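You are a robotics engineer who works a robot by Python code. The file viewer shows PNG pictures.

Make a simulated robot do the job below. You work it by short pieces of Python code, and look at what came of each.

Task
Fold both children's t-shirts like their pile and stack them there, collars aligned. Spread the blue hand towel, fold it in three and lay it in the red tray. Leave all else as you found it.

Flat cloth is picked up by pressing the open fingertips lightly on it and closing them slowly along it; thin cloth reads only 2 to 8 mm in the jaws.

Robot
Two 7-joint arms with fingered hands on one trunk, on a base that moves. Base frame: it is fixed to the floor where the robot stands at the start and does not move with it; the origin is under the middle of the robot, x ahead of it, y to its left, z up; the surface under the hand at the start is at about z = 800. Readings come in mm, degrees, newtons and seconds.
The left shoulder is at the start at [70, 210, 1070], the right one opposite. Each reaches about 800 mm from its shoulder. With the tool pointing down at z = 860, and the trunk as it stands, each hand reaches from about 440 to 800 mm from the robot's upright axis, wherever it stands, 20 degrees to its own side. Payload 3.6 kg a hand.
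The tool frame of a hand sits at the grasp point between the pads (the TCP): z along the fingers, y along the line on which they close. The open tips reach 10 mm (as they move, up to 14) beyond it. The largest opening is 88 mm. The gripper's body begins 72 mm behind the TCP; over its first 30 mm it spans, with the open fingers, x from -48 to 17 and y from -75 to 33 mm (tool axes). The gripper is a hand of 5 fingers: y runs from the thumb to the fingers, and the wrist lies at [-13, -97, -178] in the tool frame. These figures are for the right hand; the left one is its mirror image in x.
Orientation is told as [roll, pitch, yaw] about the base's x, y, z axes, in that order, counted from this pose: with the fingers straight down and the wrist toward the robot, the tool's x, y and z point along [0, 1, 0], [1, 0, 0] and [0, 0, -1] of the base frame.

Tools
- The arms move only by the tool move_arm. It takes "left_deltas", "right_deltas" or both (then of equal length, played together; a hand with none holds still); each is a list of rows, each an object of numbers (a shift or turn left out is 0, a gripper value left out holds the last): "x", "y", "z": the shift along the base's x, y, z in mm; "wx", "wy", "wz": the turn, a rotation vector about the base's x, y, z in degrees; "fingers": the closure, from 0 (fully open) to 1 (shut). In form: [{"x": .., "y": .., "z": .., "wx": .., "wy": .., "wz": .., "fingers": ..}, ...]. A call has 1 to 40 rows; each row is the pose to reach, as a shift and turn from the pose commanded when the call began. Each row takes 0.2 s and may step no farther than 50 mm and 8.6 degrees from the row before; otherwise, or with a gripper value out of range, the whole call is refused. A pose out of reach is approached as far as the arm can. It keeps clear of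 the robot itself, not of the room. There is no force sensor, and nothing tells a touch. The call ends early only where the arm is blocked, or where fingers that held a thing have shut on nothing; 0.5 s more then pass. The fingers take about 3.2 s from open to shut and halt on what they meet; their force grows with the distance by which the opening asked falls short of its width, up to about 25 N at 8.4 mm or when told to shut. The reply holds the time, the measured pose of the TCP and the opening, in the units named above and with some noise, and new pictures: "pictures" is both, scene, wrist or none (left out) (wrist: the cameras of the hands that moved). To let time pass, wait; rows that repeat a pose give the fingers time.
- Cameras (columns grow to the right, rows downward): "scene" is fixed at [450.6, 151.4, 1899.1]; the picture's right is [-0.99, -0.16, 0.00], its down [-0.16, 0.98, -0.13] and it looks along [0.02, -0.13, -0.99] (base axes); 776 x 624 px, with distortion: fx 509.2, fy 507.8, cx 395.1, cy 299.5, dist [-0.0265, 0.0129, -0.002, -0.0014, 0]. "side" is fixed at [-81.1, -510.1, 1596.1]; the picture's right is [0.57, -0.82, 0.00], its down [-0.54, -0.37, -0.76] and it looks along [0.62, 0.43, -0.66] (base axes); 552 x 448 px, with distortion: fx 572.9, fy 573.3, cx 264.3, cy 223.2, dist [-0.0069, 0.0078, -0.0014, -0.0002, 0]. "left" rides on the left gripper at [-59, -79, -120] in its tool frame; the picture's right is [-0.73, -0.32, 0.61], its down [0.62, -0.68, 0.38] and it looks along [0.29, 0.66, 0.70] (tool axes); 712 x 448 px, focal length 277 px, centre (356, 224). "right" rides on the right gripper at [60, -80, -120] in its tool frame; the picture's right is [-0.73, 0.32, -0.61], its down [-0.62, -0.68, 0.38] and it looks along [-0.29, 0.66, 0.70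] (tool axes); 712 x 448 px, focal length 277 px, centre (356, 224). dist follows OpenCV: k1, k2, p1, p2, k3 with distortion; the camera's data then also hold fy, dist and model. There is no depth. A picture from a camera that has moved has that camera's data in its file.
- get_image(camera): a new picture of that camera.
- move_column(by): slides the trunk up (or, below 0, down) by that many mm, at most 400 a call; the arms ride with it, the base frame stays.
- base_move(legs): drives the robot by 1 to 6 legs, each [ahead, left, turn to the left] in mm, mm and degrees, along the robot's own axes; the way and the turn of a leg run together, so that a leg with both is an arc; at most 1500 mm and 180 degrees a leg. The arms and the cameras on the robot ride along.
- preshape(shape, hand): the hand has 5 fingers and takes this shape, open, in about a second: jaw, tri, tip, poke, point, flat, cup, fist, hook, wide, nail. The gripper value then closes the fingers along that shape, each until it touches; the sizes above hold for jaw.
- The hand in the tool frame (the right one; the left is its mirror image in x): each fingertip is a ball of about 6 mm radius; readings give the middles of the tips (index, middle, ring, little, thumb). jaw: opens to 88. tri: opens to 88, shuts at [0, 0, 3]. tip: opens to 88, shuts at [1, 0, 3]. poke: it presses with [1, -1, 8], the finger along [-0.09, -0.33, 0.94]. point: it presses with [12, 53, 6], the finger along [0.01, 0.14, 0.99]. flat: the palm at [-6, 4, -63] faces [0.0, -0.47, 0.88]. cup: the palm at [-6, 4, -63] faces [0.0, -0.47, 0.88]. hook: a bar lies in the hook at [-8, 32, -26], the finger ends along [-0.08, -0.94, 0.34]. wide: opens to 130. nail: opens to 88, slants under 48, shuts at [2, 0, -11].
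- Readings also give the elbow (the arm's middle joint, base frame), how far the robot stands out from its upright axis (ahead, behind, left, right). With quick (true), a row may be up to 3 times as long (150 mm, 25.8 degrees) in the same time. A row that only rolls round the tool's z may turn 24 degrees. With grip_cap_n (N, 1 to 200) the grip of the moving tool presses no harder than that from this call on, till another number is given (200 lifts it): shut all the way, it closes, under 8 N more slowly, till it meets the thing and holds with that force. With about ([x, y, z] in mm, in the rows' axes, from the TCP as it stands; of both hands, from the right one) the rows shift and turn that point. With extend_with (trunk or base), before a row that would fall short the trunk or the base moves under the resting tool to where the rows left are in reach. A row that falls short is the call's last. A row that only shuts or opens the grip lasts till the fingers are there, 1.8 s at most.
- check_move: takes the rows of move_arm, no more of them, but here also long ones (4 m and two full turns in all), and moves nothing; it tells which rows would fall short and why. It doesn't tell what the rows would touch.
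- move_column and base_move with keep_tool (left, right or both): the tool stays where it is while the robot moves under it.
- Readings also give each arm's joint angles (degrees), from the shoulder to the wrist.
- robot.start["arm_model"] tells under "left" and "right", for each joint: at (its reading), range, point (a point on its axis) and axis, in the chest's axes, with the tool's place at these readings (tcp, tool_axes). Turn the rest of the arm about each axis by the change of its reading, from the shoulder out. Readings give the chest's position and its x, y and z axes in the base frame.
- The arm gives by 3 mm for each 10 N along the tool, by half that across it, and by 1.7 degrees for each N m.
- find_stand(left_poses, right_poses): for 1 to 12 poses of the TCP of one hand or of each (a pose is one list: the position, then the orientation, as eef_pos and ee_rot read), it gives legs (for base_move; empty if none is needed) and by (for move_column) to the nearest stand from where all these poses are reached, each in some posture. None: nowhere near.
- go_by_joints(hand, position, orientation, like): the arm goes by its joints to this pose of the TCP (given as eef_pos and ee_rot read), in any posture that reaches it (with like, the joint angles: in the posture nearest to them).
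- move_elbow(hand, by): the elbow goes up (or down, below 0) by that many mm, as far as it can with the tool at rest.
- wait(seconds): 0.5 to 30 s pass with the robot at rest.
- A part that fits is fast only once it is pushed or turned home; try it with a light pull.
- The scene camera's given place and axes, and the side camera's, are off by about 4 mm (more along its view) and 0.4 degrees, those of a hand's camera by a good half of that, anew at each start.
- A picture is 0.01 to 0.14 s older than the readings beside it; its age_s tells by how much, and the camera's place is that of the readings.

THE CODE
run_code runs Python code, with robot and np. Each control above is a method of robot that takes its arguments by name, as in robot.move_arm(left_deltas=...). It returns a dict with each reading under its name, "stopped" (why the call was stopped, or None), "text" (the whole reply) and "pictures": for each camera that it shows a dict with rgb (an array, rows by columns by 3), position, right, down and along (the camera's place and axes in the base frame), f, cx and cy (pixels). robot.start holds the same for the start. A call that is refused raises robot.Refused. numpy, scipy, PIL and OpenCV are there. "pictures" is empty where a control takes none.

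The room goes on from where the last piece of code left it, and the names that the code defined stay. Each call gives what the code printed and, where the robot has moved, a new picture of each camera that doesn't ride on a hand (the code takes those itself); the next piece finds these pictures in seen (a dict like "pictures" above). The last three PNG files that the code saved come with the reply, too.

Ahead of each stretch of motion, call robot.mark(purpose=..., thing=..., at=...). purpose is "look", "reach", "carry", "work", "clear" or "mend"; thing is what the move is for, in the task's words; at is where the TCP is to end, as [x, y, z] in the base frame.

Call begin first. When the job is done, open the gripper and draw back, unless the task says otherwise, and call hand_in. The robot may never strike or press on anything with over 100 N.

Request:
begin()

```text
The code runs in /workdir/runs/start0.
time: 0.0
left_eef_pos: [565.8, 58.5, 1054.2]
left_ee_rot: [0.0, 0.1, 0.2]
left_finger_gap: 87.8
left_shape: jaw
left_fingertips: [[-4.6, 48.2, 1.6], [8.9, 49.5, 3.0], [22.4, 49.5, 0.0], [35.7, 48.6, -15.8], [-0.1, -50.1, 1.5]]
left_joint angles: [130.6, 24.1, -114.5, 94.1, 91.8, -66.9, 69.1]
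left_elbow: [299.0, 311.0, 1250.0]
right_eef_pos: [451.1, -265.9, 984.6]
right_ee_rot: [0.0, 0.1, 0.2]
right_finger_gap: 87.8
right_shape: jaw
right_fingertips: [[5.1, 49.4, 1.2], [-8.9, 50.5, 2.6], [-23.0, 50.0, 0.3], [-35.8, 48.4, -15.5], [-0.2, -50.6, 1.3]]
right_joint angles: [140.2, 72.4, -125.4, 130.3, 77.9, -70.1, 58.6]
right_elbow: [157.0, -495.0, 1148.0]
trunk travel left (down, up): [-606.0, 334.0]
robot x, y, heading: [-0.9, -3.0, 0.3]
stands out: [630.0, 270.0, 380.0, 570.0]
chest position: [2.7, -0.9, 1069.7]
chest axes: [[1.0, 0.0, -0.0025], [0.0, 1.0, 0.0009], [0.0025, -0.0009, 1.0]]
at 0 s; pictures: scene, side
```

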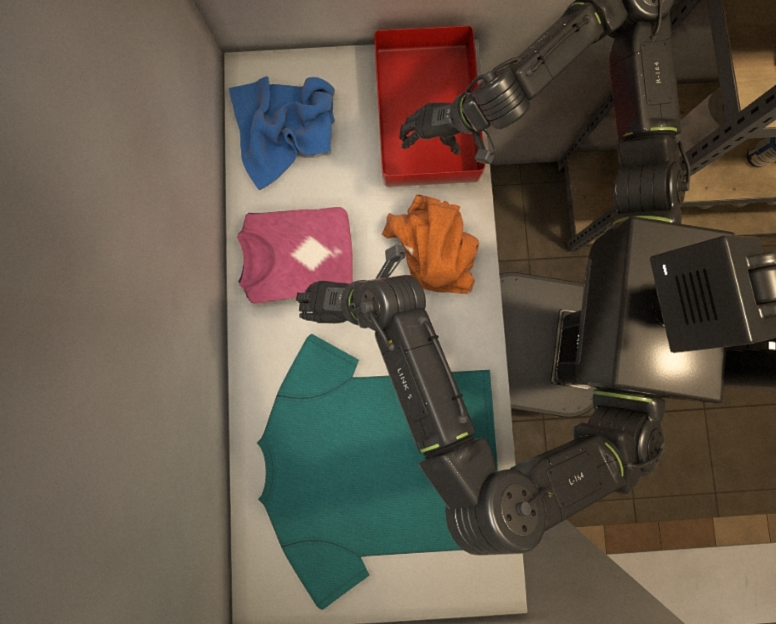

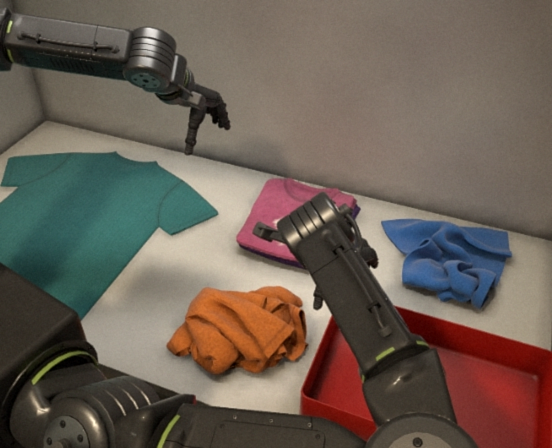

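```python
import cv2, json
from PIL import Image
print(robot.start.keys())
for k,v in robot.start['pictures'].items():
    print(k,{a:b for a,b in v.items() if a!='rgb'})
print(robot.start['arm_model'])
P={}
for c in ['scene','side','left','right']:
    r=robot.get_image(camera=c)
    P[c]=r['pictures'][c]
    print(c,{a:b for a,b in P[c].items() if a!='rgb'})
def save(im,name,s=1):
    if s!=1: im=cv2.resize(im,None,fx=s,fy=s,interpolation=cv2.INTER_CUBIC)
    Image.fromarray(im).save(name)
save(P['scene']['rgb'][:, 200:560],'a.png',2.5)
save(P['left']['rgb'],'b.png',1.5)
save(P['right']['rgb'],'c.png',1.5)
```

```text
dict_keys(['stopped', 'text', 'time', 'left_eef_pos', 'left_ee_rot', 'left_finger_gap', 'left_shape', 'left_fingertips', 'left_joint angles', 'left_elbow', 'right_eef_pos', 'right_ee_rot', 'right_finger_gap', 'right_shape', 'right_fingertips', 'right_joint angles', 'right_elbow', 'trunk travel left (down, up)', 'robot x, y, heading', 'stands out', 'chest position', 'chest axes', 'pictures', 'arm_model'])
scene {'position': array([ 450.6,  151.4, 1899.1]), 'right': array([-0.9874, -0.1584,  0.    ]), 'down': array([-0.157 ,  0.9784, -0.1344]), 'along': array([ 0.0213, -0.1327, -0.9909]), 'f': 509.2, 'cx': 395.1, 'cy': 299.5, 'fy': 507.8, 'dist': array([-0.0265,  0.0129, -0.002 , -0.0014,  0.    ]), 'model': 'radial', 'age_s': 0.051}
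right {'position': array([ 370.7, -206.9, 1104.5]), 'right': array([ 0.3249, -0.7255,  0.6066]), 'down': array([-0.6804, -0.6249, -0.3829]), 'along': array([ 0.6569, -0.2883, -0.6967]), 'f': 277.1, 'cx': 356.0, 'cy': 224.0, 'age_s': 0.039}
left {'position': array([ 486. ,   -1.9, 1173.6]), 'right': array([-0.3218, -0.7258, -0.608 ]), 'down': array([-0.6828,  0.6228, -0.3821]), 'along': array([ 0.656 ,  0.2922, -0.6959]), 'f': 277.1, 'cx': 356.0, 'cy': 224.0, 'age_s': 0.044}
side {'position': array([ -81.1, -510.1, 1596.1]), 'right': array([ 0.567 , -0.8238,  0.    ]), 'down': array([-0.5397, -0.3714, -0.7555]), 'along': array([ 0.6223,  0.4283, -0.6551]), 'f': 572.9, 'cx': 264.3, 'cy': 223.2, 'fy': 573.3, 'dist': array([-0.0069,  0.0078, -0.0014, -0.0002,  0.    ]), 'model': 'radial', 'age_s': 0.028}
{'left': {'at': [130.61, 24.08, -114.54, 94.07, 91.75, -66.86, 69.08], 'range': [[-66.0, 170.0], [-23.0, 147.0], [-147.0, 147.0], [2.0, 144.0], [-164.0, 164.0], [-81.0, 81.0], [-172.0, 172.0]], 'point': [[67.3, 143.3, 0.2], [67.3, 211.2, 0.1], [130.9, 248.8, 54.9], [295.5, 312.4, 180.8], [363.5, 242.6, 187.3], [462.9, 72.8, 164.8], [496.1, 72.9, 121.0]], 'axis': [[0.0, -1.0, 0.0009], [-0.6528, 0.0007, 0.7575], [-0.6916, -0.4085, -0.5956], [0.4655, 0.3785, -0.8001], [-0.5018, 0.8575, 0.1137], [-0.743, -0.3599, -0.5643], [-0.6045, -0.0011, 0.7966]], 'slides': [False, False, False, False, False, False, False], 'tcp': [560.4, 60.3, -12.7], 'tool_axes': [[-0.0031, 1.0, -0.001], [1.0, 0.0031, 0.0033], [0.0033, -0.001, -1.0]]}, 'right': {'at': [140.23, 72.38, -125.37, 130.3, 77.94, -70.14, 58.6], 'range': [[-66.0, 170.0], [-23.0, 147.0], [-147.0, 147.0], [2.0, 144.0], [-164.0, 164.0], [-81.0, 81.0], [-172.0, 172.0]], 'point': [[67.3, -141.4, 0.4], [67.3, -209.3, 0.5], [85.1, -297.0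, 22.0], [153.9, -494.5, 79.0], [231.2, -436.0, 90.7], [348.7, -276.6, 95.3], [381.9, -276.6, 51.5]], 'axis': [[0.0, -1.0, 0.0009], [0.7703, -0.0006, -0.6377], [0.1931, -0.9529, 0.234], [-0.2762, 0.1761, 0.9448], [0.5932, 0.8047, 0.0235], [0.6817, -0.5177, 0.517], [0.6042, 0.0, -0.7968]], 'slides': [False, False, False, False, False, False, False], 'tcp': [446.1, -264.1, -82.2], 'tool_axes': [[-0.0031, 1.0, -0.0023], [1.0, 0.0031, 0.003], [0.003, -0.0023, -1.0]]}}
scene {'position': array([ 450.6,  151.4, 1899.1]), 'right': array([-0.9874, -0.1584,  0.    ]), 'down': array([-0.157 ,  0.9784, -0.1344]), 'along': array([ 0.0213, -0.1327, -0.9909]), 'f': 509.2, 'cx': 395.1, 'cy': 299.5, 'fy': 507.8, 'dist': array([-0.0265,  0.0129, -0.002 , -0.0014,  0.    ]), 'model': 'radial', 'age_s': 0.051}
side {'position': array([ -81.1, -510.1, 1596.1]), 'right': array([ 0.567 , -0.8238,  0.    ]), 'down': array([-0.5397, -0.3714, -0.7555]), 'along': array([ 0.6223,  0.4283, -0.6551]), 'f': 572.9, 'cx': 264.3, 'cy': 223.2, 'fy': 573.3, 'dist': array([-0.0069,  0.0078, -0.0014, -0.0002,  0.    ]), 'model': 'radial', 'age_s': 0.028}
left {'position': array([ 486. ,   -1.9, 1173.6]), 'right': array([-0.3218, -0.7258, -0.608 ]), 'down': array([-0.6828,  0.6228, -0.3821]), 'along': array([ 0.656 ,  0.2922, -0.6959]), 'f': 277.1, 'cx': 356.0, 'cy': 224.0, 'age_s': 0.044}
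right {'position': array([ 370.7, -206.9, 1104.5]), 'right': array([ 0.3249, -0.7255,  0.6066]), 'down': array([-0.6804, -0.6249, -0.3829]), 'along': array([ 0.6569, -0.2883, -0.6967]), 'f': 277.1, 'cx': 356.0, 'cy': 224.0, 'age_s': 0.039}
at 0 s; pictures: a.png, b.png, c.png
```

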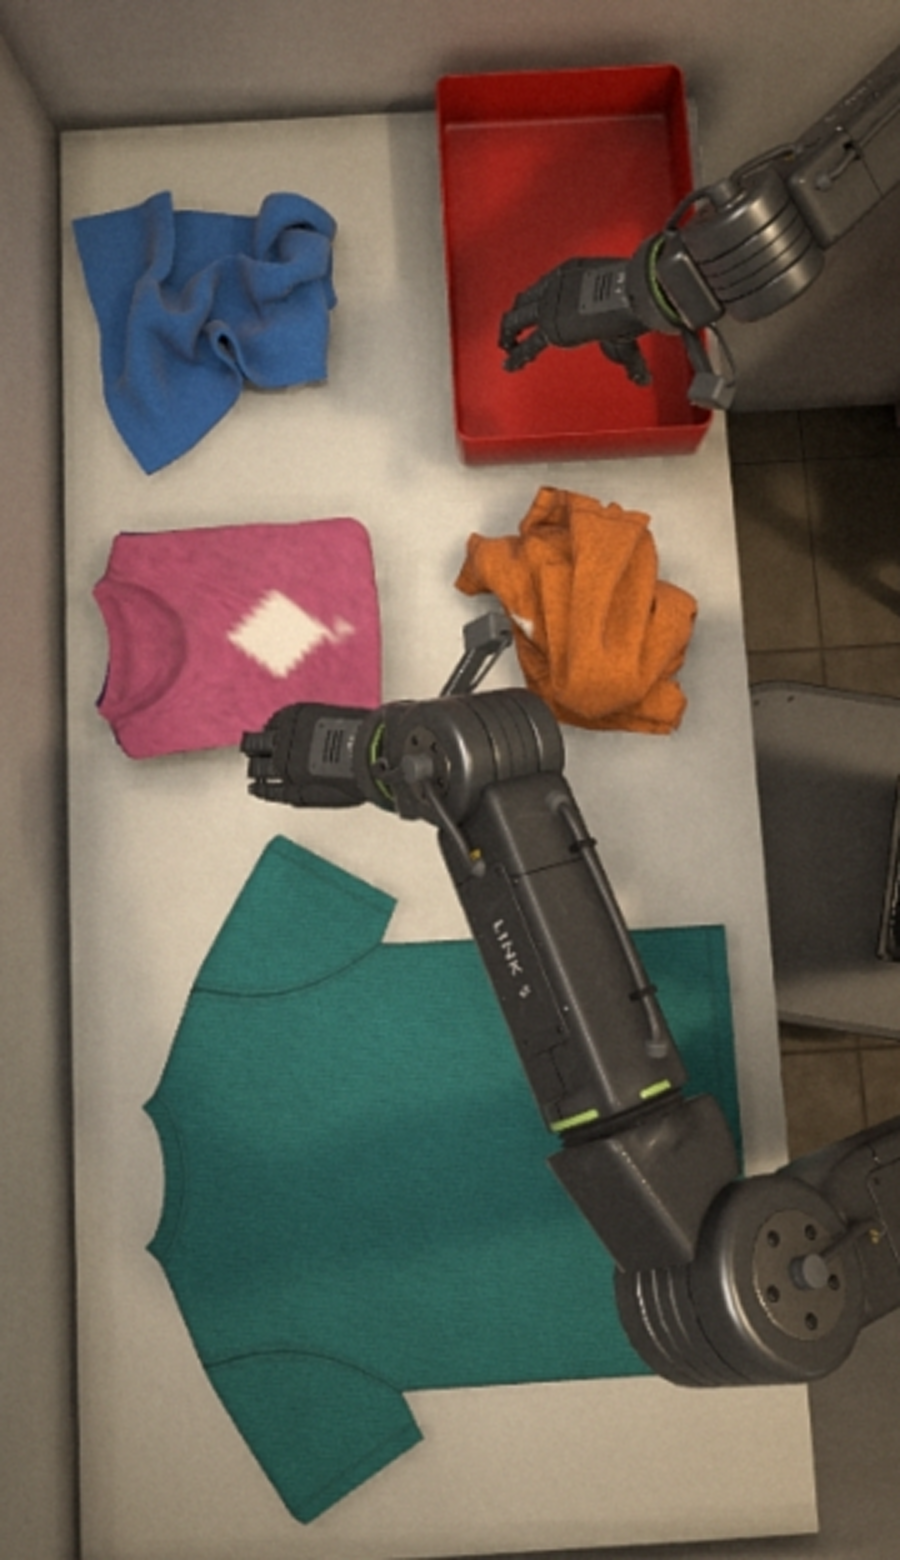

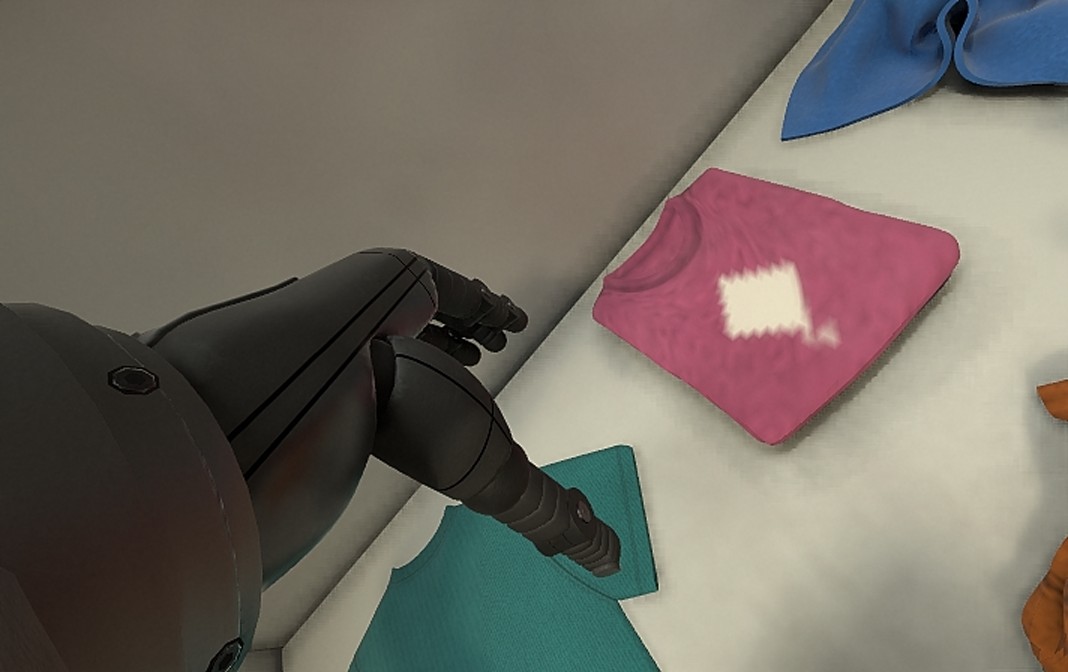

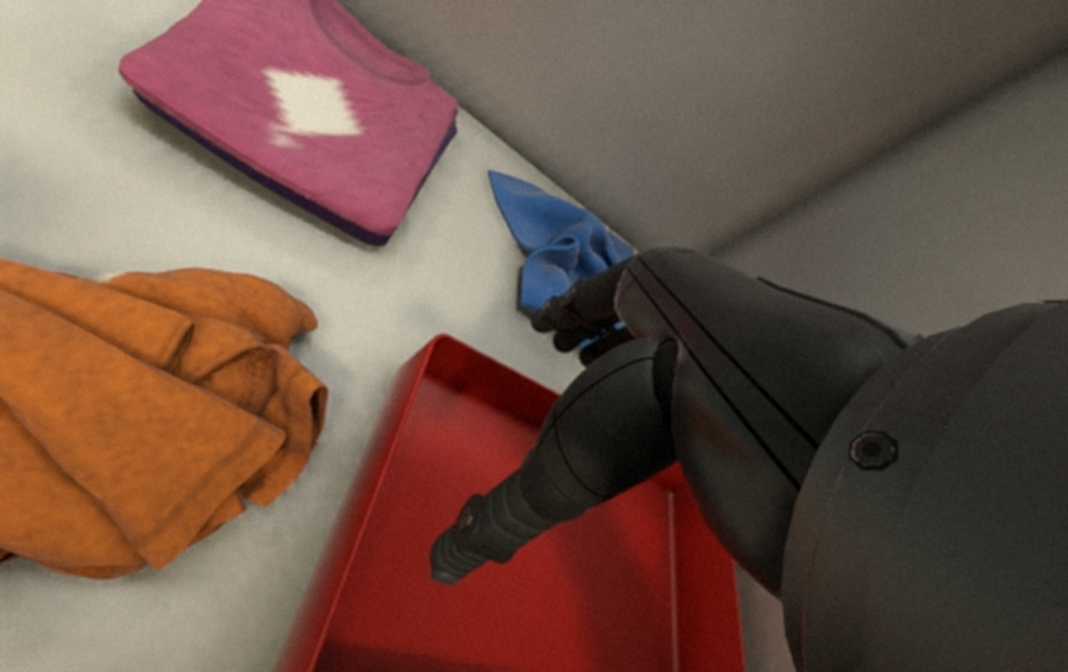

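```python
def Kof(p): return np.array([[p['f'],0,p['cx']],[0,p.get('fy',p['f']),p['cy']],[0,0,1.]])
def Dof(p): return np.array(p.get('dist',np.zeros(5)),float)
def Rof(p): return np.array([p['right'],p['down'],p['along']],float)
def ray(p,u,v):
    n=cv2.undistortPoints(np.array([[[u,v]]],float),Kof(p),Dof(p))[0,0]
    d=Rof(p).T@np.array([n[0],n[1],1.]); return np.array(p['position'],float),d/np.linalg.norm(d)
def px(p,u,v,z=800):
    o,d=ray(p,u,v); return o+d*(z-o[2])/d[2]
def proj(p,X):
    X=np.atleast_2d(np.array(X,float)); c=(X-p['position'])@Rof(p).T
    x=c[:,0]/c[:,2]; y=c[:,1]/c[:,2]; k1,k2,p1,p2,k3=Dof(p); r2=x*x+y*y
    f=1+k1*r2+k2*r2*r2+k3*r2**3
    xd=x*f+2*p1*x*y+p2*(r2+2*x*x); yd=y*f+p1*(r2+2*y*y)+2*p2*x*y
    K=Kof(p); out=np.stack([K[0,0]*xd+K[0,2],K[1,1]*yd+K[1,2]],1); out[c[:,2]<=0]=-1e4
    return out
def tri(obs):
    A=np.zeros((3,3));b=np.zeros(3);L=[]
    for p,u,v in obs:
        o,d=ray(p,u,v);M=np.eye(3)-np.outer(d,d);A+=M;b+=M@o;L.append((M,o))
    X=np.linalg.solve(A,b); return X,[round(float(np.linalg.norm(M@(X-o))),1) for M,o in L]
def ortho(p,x0=100,x1=950,y0=-600,y1=850,s=1.0,z=800,grid=50):
    # picture: up = +x, left = +y
    W=int((y1-y0)*s);H=int((x1-x0)*s)
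    yy=y1-(np.arange(W)+.5)/s; xx=x1-(np.arange(H)+.5)/s
    Y,X=np.meshgrid(yy,xx); uv=proj(p,np.stack([X.ravel(),Y.ravel(),np.full(X.size,z)],1)).astype(np.float32)
    im=cv2.remap(p['rgb'],uv[:,0].reshape(H,W),uv[:,1].reshape(H,W),cv2.INTER_CUBIC)
    if grid:
        ov=im.copy()
        for x in range(int(np.ceil(x0/grid))*grid,int(x1),grid):
            r=int((x1-x)*s); cv2.line(ov,(0,r),(W,r),(255,255,255),1)
        for y in range(int(np.ceil(y0/grid))*grid,int(y1),grid):
            c=int((y1-y)*s); cv2.line(ov,(c,0),(c,H),(255,255,255),1)
        im=cv2.addWeighted(im,.8,ov,.2,0)
        for x in range(int(np.ceil(x0/grid))*grid,int(x1),grid):
            cv2.putText(im,str(x),(2,int((x1-x)*s)+4),0,.4,(255,255,0),1)
        for y in range(int(np.ceil(y0/grid))*grid,int(y1),grid):
            cv2.putText(im,str(y),(int((y1-y)*s)-12,12),0,.4,(255,255,0),1)
    return im
S=P['scene']
for n,(u,v) in dict(tFR=(224,52),tNR=(481,42),tNL=(527,612),tFL=(232,622),tN=(500,250)).items(): print(n,px(S,u,v).round())
save(ortho(S),'a.png')
save(ortho(P['side']),'b.png')
save(P['side']['rgb'],'c.png',2.5)
```

```text
tFR [ 963. -511.  800.]
tNR [ 371. -632.  800.]
tNL [107. 598. 800.]
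tFL [695. 711. 800.]
tN [ 263. -142.  800.]
at 0 s; pictures: a.png, b.png, c.png
```

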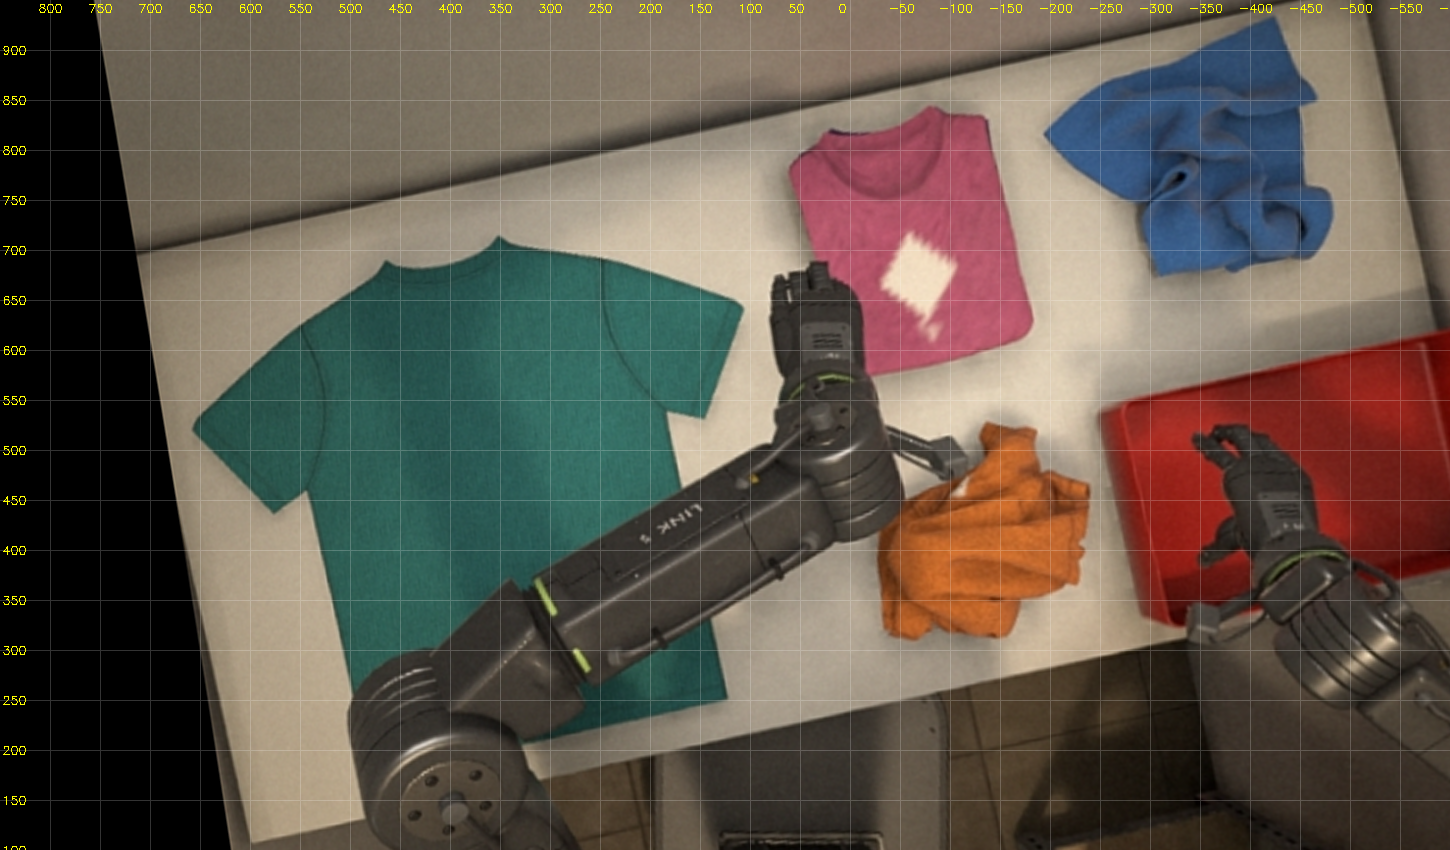

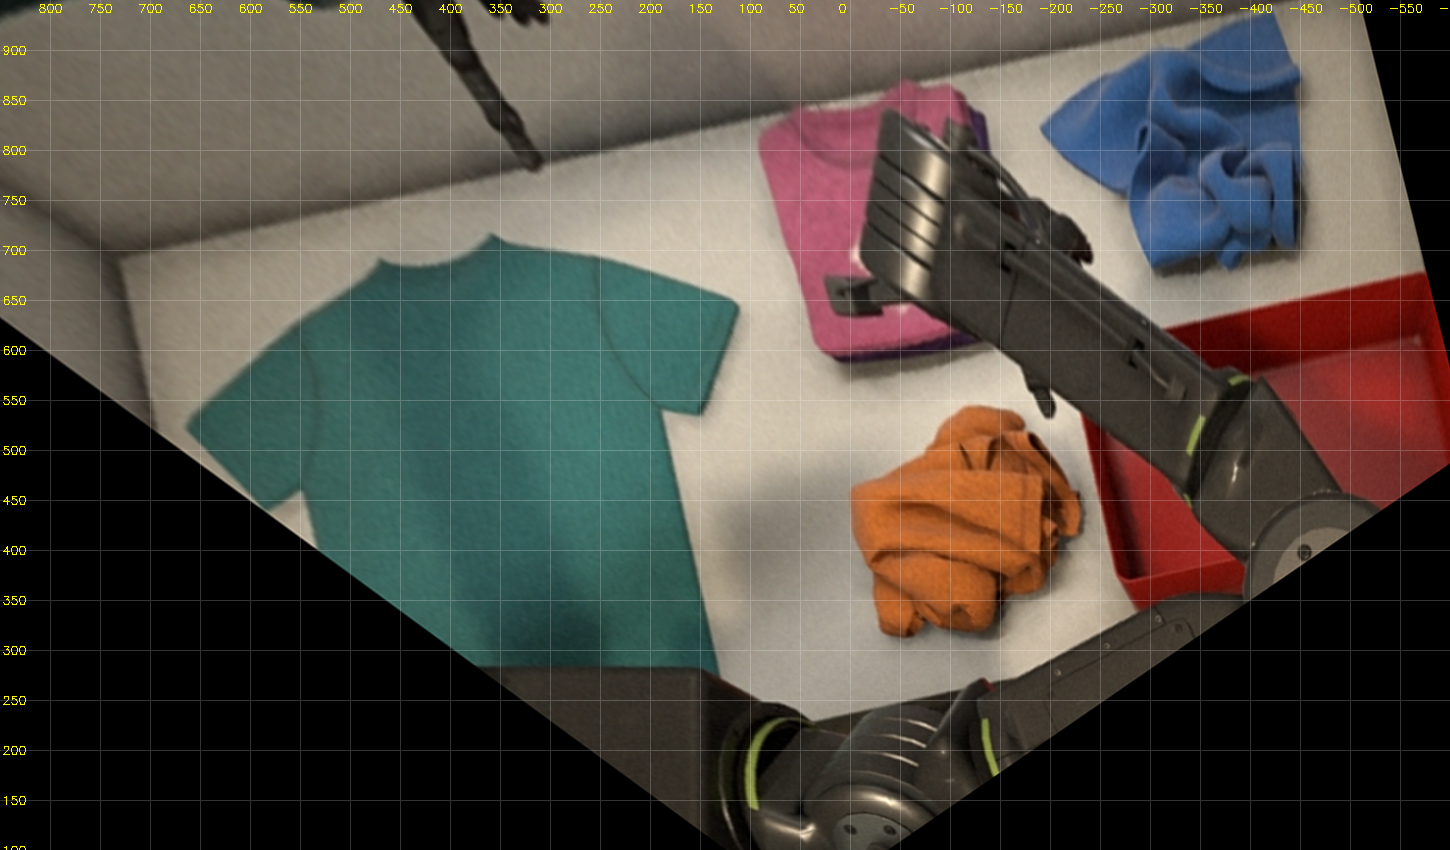

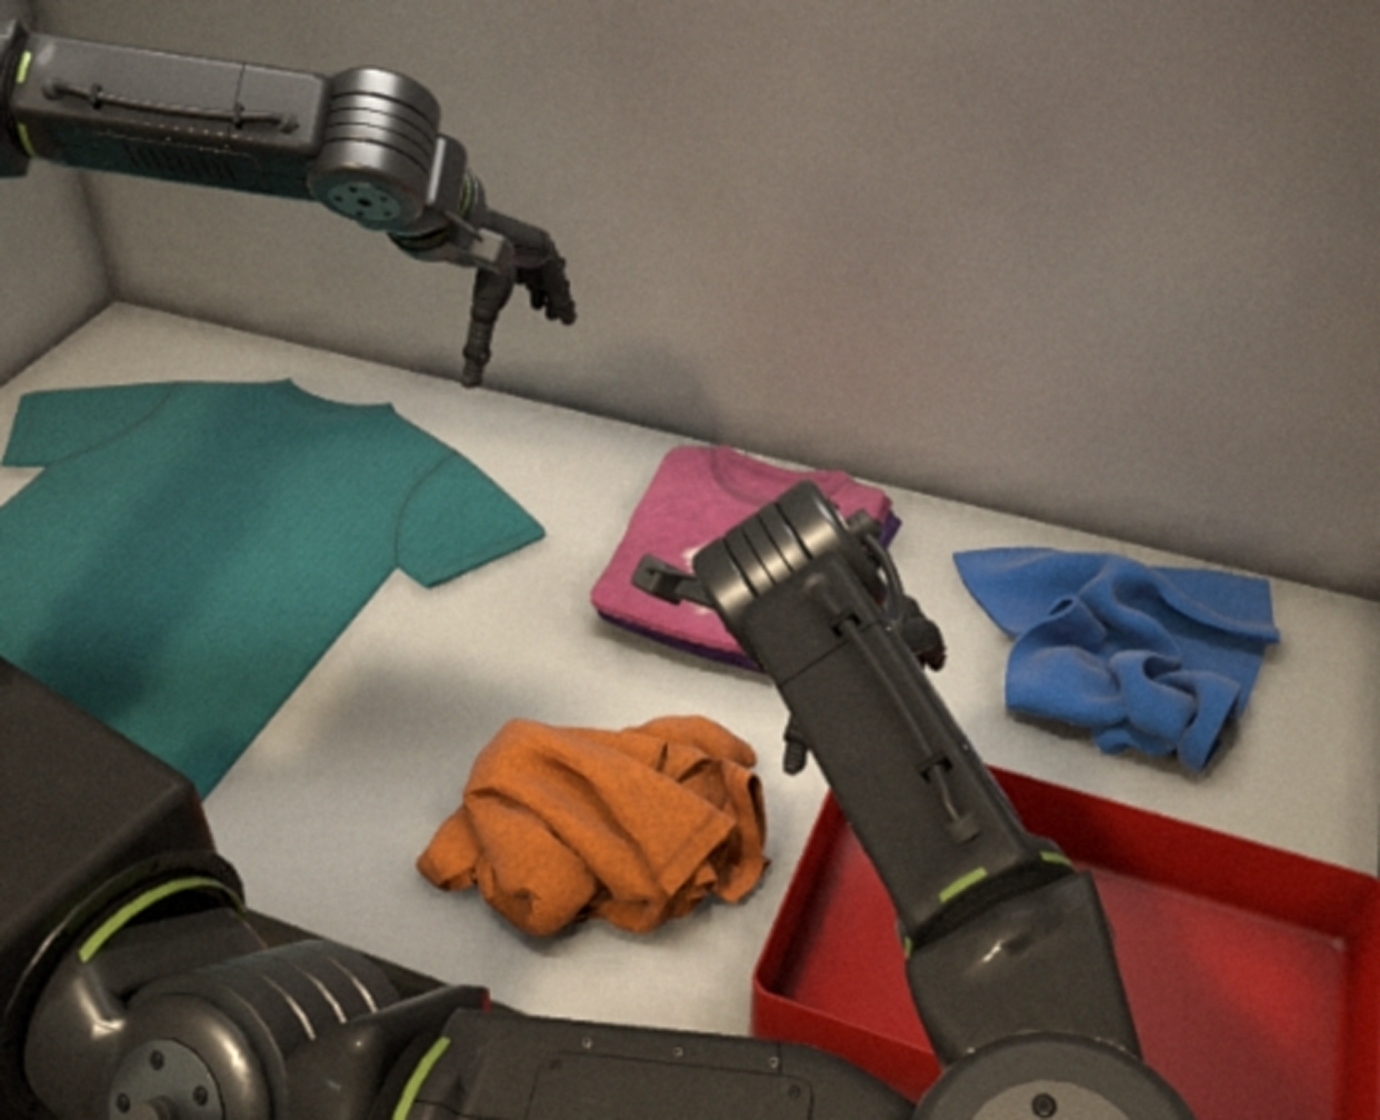

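```python
import time
TH=np.radians(12.1); U=np.array([np.cos(TH),np.sin(TH),0]); V=np.array([-np.sin(TH),np.cos(TH),0]); Z=np.array([0,0,1.])
RT=np.stack([U,V,Z],1)
def B(t): return RT@np.array(t,float)      # table->base
def T(b): return RT.T@np.array(b,float)
def orthoT(p,u0=180,u1=880,v0=-740,v1=620,s=1.0,z=800,grid=50,al=.2):
    W=int((v1-v0)*s);H=int((u1-u0)*s)
    vv=v1-(np.arange(W)+.5)/s; uu=u1-(np.arange(H)+.5)/s
    Y,X=np.meshgrid(vv,uu); uv=proj(p,np.stack([X.ravel(),Y.ravel(),np.full(X.size,z)],1)@RT.T).astype(np.float32)
    im=cv2.remap(p['rgb'],uv[:,0].reshape(H,W),uv[:,1].reshape(H,W),cv2.INTER_CUBIC)
    if grid:
        ov=im.copy()
        us=range(int(np.ceil(u0/grid))*grid,int(u1),grid); vs=range(int(np.ceil(v0/grid))*grid,int(v1),grid)
        for x in us: r=int((u1-x)*s); cv2.line(ov,(0,r),(W,r),(255,255,255),1)
        for y in vs: c=int((v1-y)*s); cv2.line(ov,(c,0),(c,H),(255,255,255),1)
        im=cv2.addWeighted(im,1-al,ov,al,0)
        for x in us: cv2.putText(im,str(x),(2,int((u1-x)*s)+4),0,.4,(255,255,0),1)
        for y in vs: cv2.putText(im,str(y),(int((v1-y)*s)-12,12),0,.4,(255,255,0),1)
    return im
def a_(u,v): return (200+(u+.5)/2.5-.5,(v+.5)/2.5-.5)
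def s_(u,v,k=2.5): return ((u+.5)/k-.5,(v+.5)/k-.5)
SD=P['side'];L=P['left'];Rr=P['right']
for n,obs in dict(
  sleeveRtip=[(S,*a_(280,834)),(SD,*s_(546,535)),(L,*s_(631,445,1.5))],
  sleeveRlow=[(S,*a_(398,901)),(SD,*s_(429,589)),(L,*s_(659,591,1.5))],
  armpitR=[(S,*a_(382,943)),(SD,*s_(397,567)),(L,*s_(618,600,1.5))],
  neckR=[(S,*a_(143,1108)),(SD,*s_(391,402)),(L,*s_(446,506,1.5))],
  neckL=[(S,*a_(146,1248)),(SD,*s_(290,378)),(L,*s_(392,569,1.5))],
  towelC=[(S,*a_(149,474)),(SD,*s_(953,552)),(L,*s_(782,140,1.5)),(Rr,*s_(488,170,1.5))],
  printTop=[(S,*a_(227,637)),(L,*s_(719,277,1.5)),(Rr,*s_(340,78,1.5))],
  printR=[(S,*a_(275,590)),(L,*s_(795,262,1.5)),(Rr,*s_(361,134,1.5))],
  printL=[(S,*a_(279,677)),(L,*s_(728,338,1.5)),(Rr,*s_(264,69,1.5))],
  trayFL=[(S,*a_(458,436)),(Rr,*s_(440,335,1.5))],
  trayNL=[(S,*a_(711,424)),(SD,*s_(756,985))],
  ).items():
    X,e=tri(obs); print(n,T(X).round(1),e)
print('wall end',T(px(S,580,530,0)).round(), 'shelf leg',T(px(S,572,247,0)).round(),T(px(S,560,162,0)).round(), 'base',T(px(S,500,275,250)).round(),T(px(S,520,408,250)).round())
save(orthoT(S),'a.png')
save(orthoT(S,550,880,-400,-50,2.5,z=835,grid=25),'b.png')
save(orthoT(L,550,880,-400,-50,2.5,z=835,grid=25),'c.png')
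```

```text
sleeveRtip [648.9 -29.3 806.5] [2.0, 1.9, 3.6]
sleeveRlow [550.6  32.3 803.7] [1.9, 2.2, 2.8]
armpitR [565.3  68.  804.1] [1.8, 1.4, 2.8]
neckR [768.8 194.5 807.5] [0.4, 1.0, 1.1]
neckL [768.7 308.8 805.7] [0.7, 0.8, 0.8]
towelC [ 758.7 -356.   802.7] [5.2, 3.5, 4.1, 4.2]
printTop [ 683.4 -195.8  836.3] [3.2, 3.1, 2.2]
printR [ 641.5 -235.1  834.4] [3.4, 3.1, 3.4]
printL [ 639.4 -157.4  833.8] [4.8, 3.5, 3.6]
trayFL [ 476.3 -352.3  866.9] [3.3, 3.3]
trayNL [ 262.2 -355.2  868.8] [0.4, 0.4]
wall end [-160.  666.    0.] shelf leg [-229. -371.    0.] [-216. -714.    0.] base [ 111. -233.  250.] [ 81. 201. 250.]
at 0 s; pictures: a.png, b.png, c.png
```

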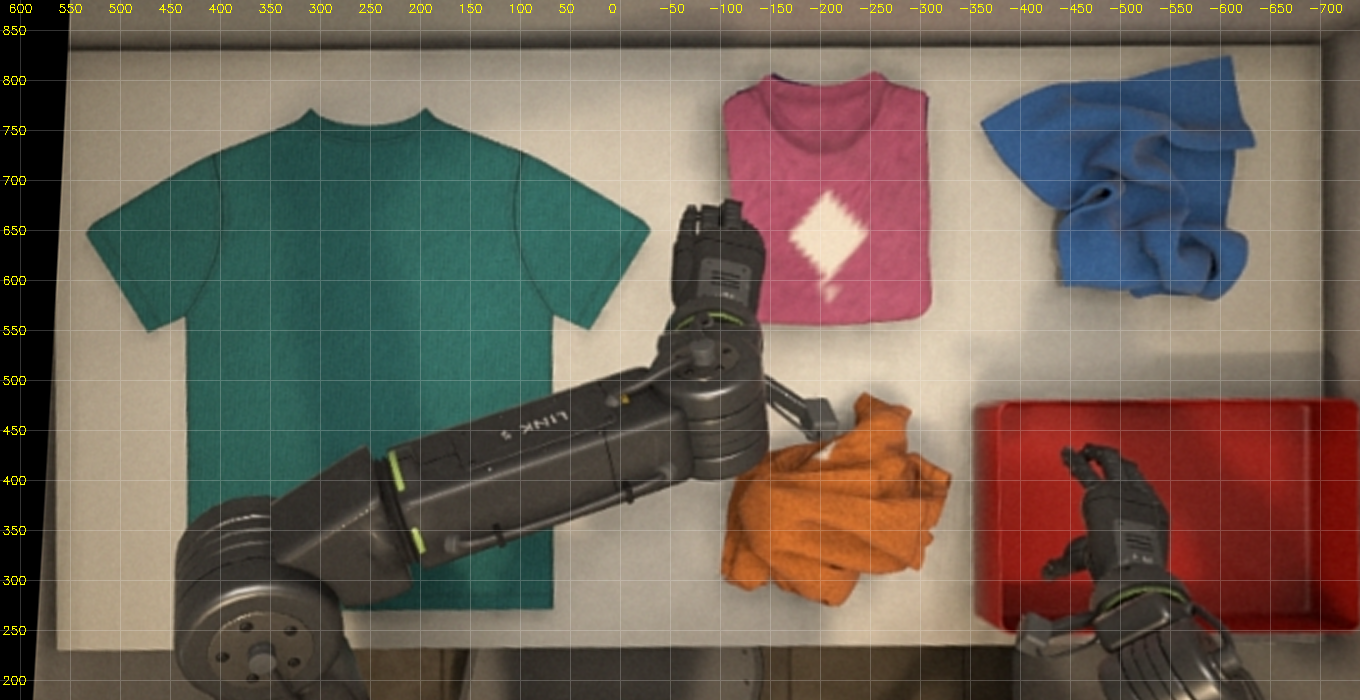

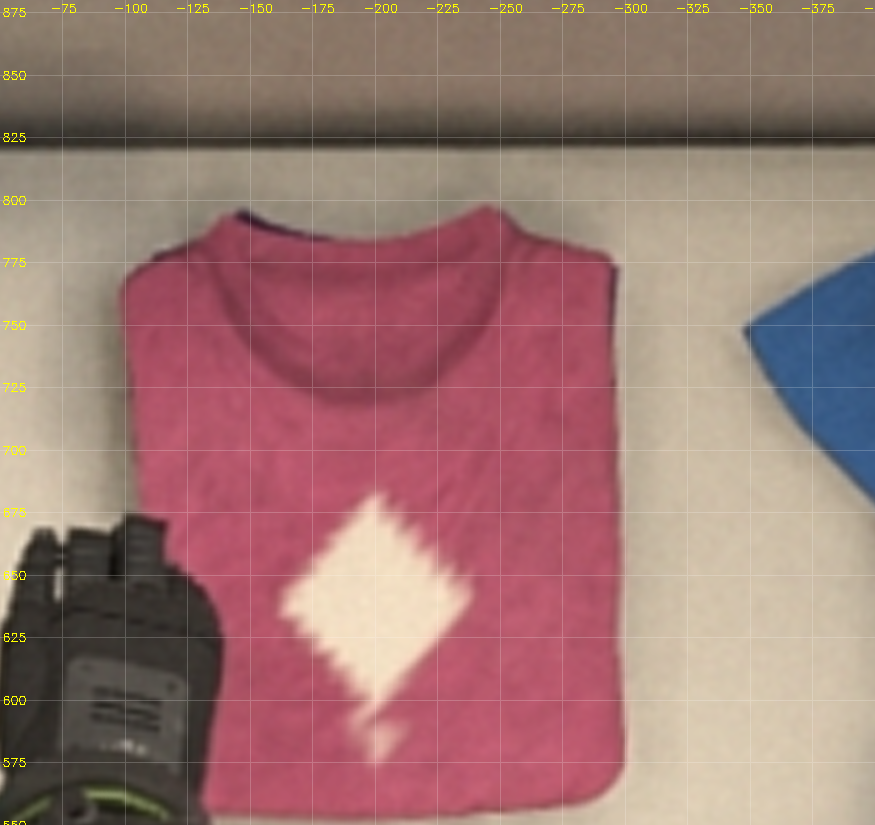

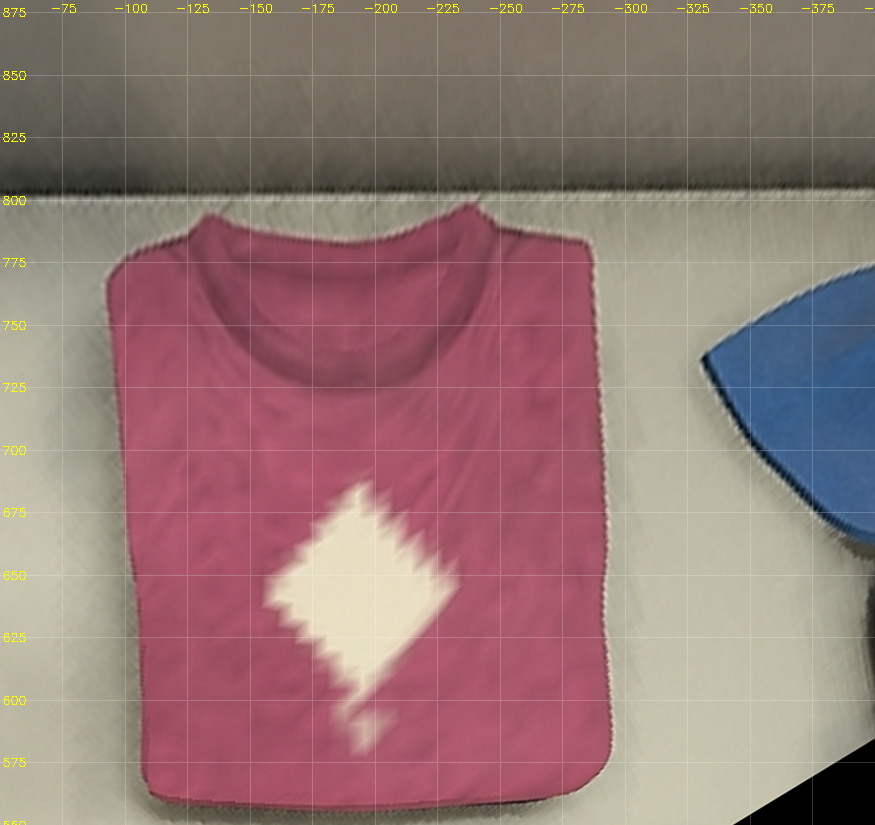

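```python
def pxv(p,u,v,vv):
    o,d=ray(p,u,v); o=T(o);d=T(d); return o+d*(vv-o[1])/d[1]
for vv in (570,600,666): print(vv,pxv(S,580,530,vv).round(),pxv(S,685,623,vv).round())
im=(255*(S['rgb']/255.)**0.6).astype(np.uint8)
save(im[420:,400:],'a.png',3.5)
save(im[:330,400:],'b.png',3)
from scipy.spatial.transform import Rotation as Rot
from scipy.optimize import least_squares
AM=robot.start['arm_model']
R0=np.array([[0,1,0],[1,0,0],[0,0,-1.]]).T
def fk(h,q,full=False):
    m=AM[h]; R=np.eye(3); t=np.zeros(3); pts=[];axs=[]
    for i in range(7):
        a=np.array(m['axis'][i]);a=a/np.linalg.norm(a);p=np.array(m['point'][i])
        pts.append(R@p+t);axs.append(R@a)
        th=np.radians(q[i]-m['at'][i]);K=np.array([[0,-a[2],a[1]],[a[2],0,-a[0]],[-a[1],a[0],0]])
        Ri=np.eye(3)+np.sin(th)*K+(1-np.cos(th))*K@K
        t=R@(p-Ri@p)+t; R=R@Ri
    pos=R@np.array(m['tcp'])+t; Rt=R@np.array(m['tool_axes']).T
    return (pos,Rt,np.array(pts),np.array(axs)) if full else (pos,Rt)
for h in ('left','right'):
    p,Rt,pts,axs=fk(h,[0,0,0,0,0,0,0],True); print(h,p.round(),Rt.round(2),pts.round(),axs.round(2))
r=robot.check_move(left_deltas=[dict(x=0,y=300,z=-200),dict(x=-300,y=300,z=-200)])
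print(r['text']); print(r.keys())
```

```text
570 [-60. 570. 298.] [-58. 570. 866.]
600 [-91. 600. 205.] [-88. 600. 806.]
666 [-159.  666.    1.] [-156.  666.  674.]
left [  40.  198. -798.] [[-0.   0.8 -0.6]
 [ 1.  -0.  -0. ]
 [-0.  -0.6 -0.8]] [[  67.  143.    0.]
 [  67.  211.    0.]
 [  68.  211.  -92.]
 [  97.  211. -307.]
 [  68.  211. -400.]
 [  69.  211. -598.]
 [  69.  211. -653.]] [[ 0. -1.  0.]
 [ 1.  0.  0.]
 [-0.  0.  1.]
 [-0. -1.  0.]
 [-0.  0.  1.]
 [ 0. -1.  0.]
 [-0.  0.  1.]]
right [  40. -198. -798.] [[-0.   0.8 -0.6]
 [ 1.  -0.  -0. ]
 [-0.  -0.6 -0.8]] [[  67. -141.    0.]
 [  67. -209.    0.]
 [  68. -209.  -92.]
 [  97. -210. -306.]
 [  68. -210. -400.]
 [  69. -210. -598.]
 [  69. -210. -653.]] [[ 0. -1.  0.]
 [-1. -0. -0.]
 [ 0. -0. -1.]
 [ 0. -1.  0.]
 [ 0. -0. -1.]
 [ 0. -1.  0.]
 [ 0. -0. -1.]]
left hand would fall short: row 2 (row 2: joint 4 at its end (1 is at the shoulder); short by 76.0 mm and 0.0 degrees; the last pose is in reach with the trunk moved by 150.0 mm; with extend_with the robot looks for a place from which the rows are in reach)
left fingertips at the last pose, as now bent (base frame): [[314.0, 355.0, 853.0], [315.0, 369.0, 852.0], [315.0, 383.0, 855.0], [312.0, 396.0, 871.0], [215.0, 359.0, 854.0]]
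dict_keys(['stopped', 'text', 'left hand would fall short', 'left fingertips at the last pose, as now bent (base frame)', 'pictures'])
at 0 s; pictures: scene, side, a.png, b.png
```

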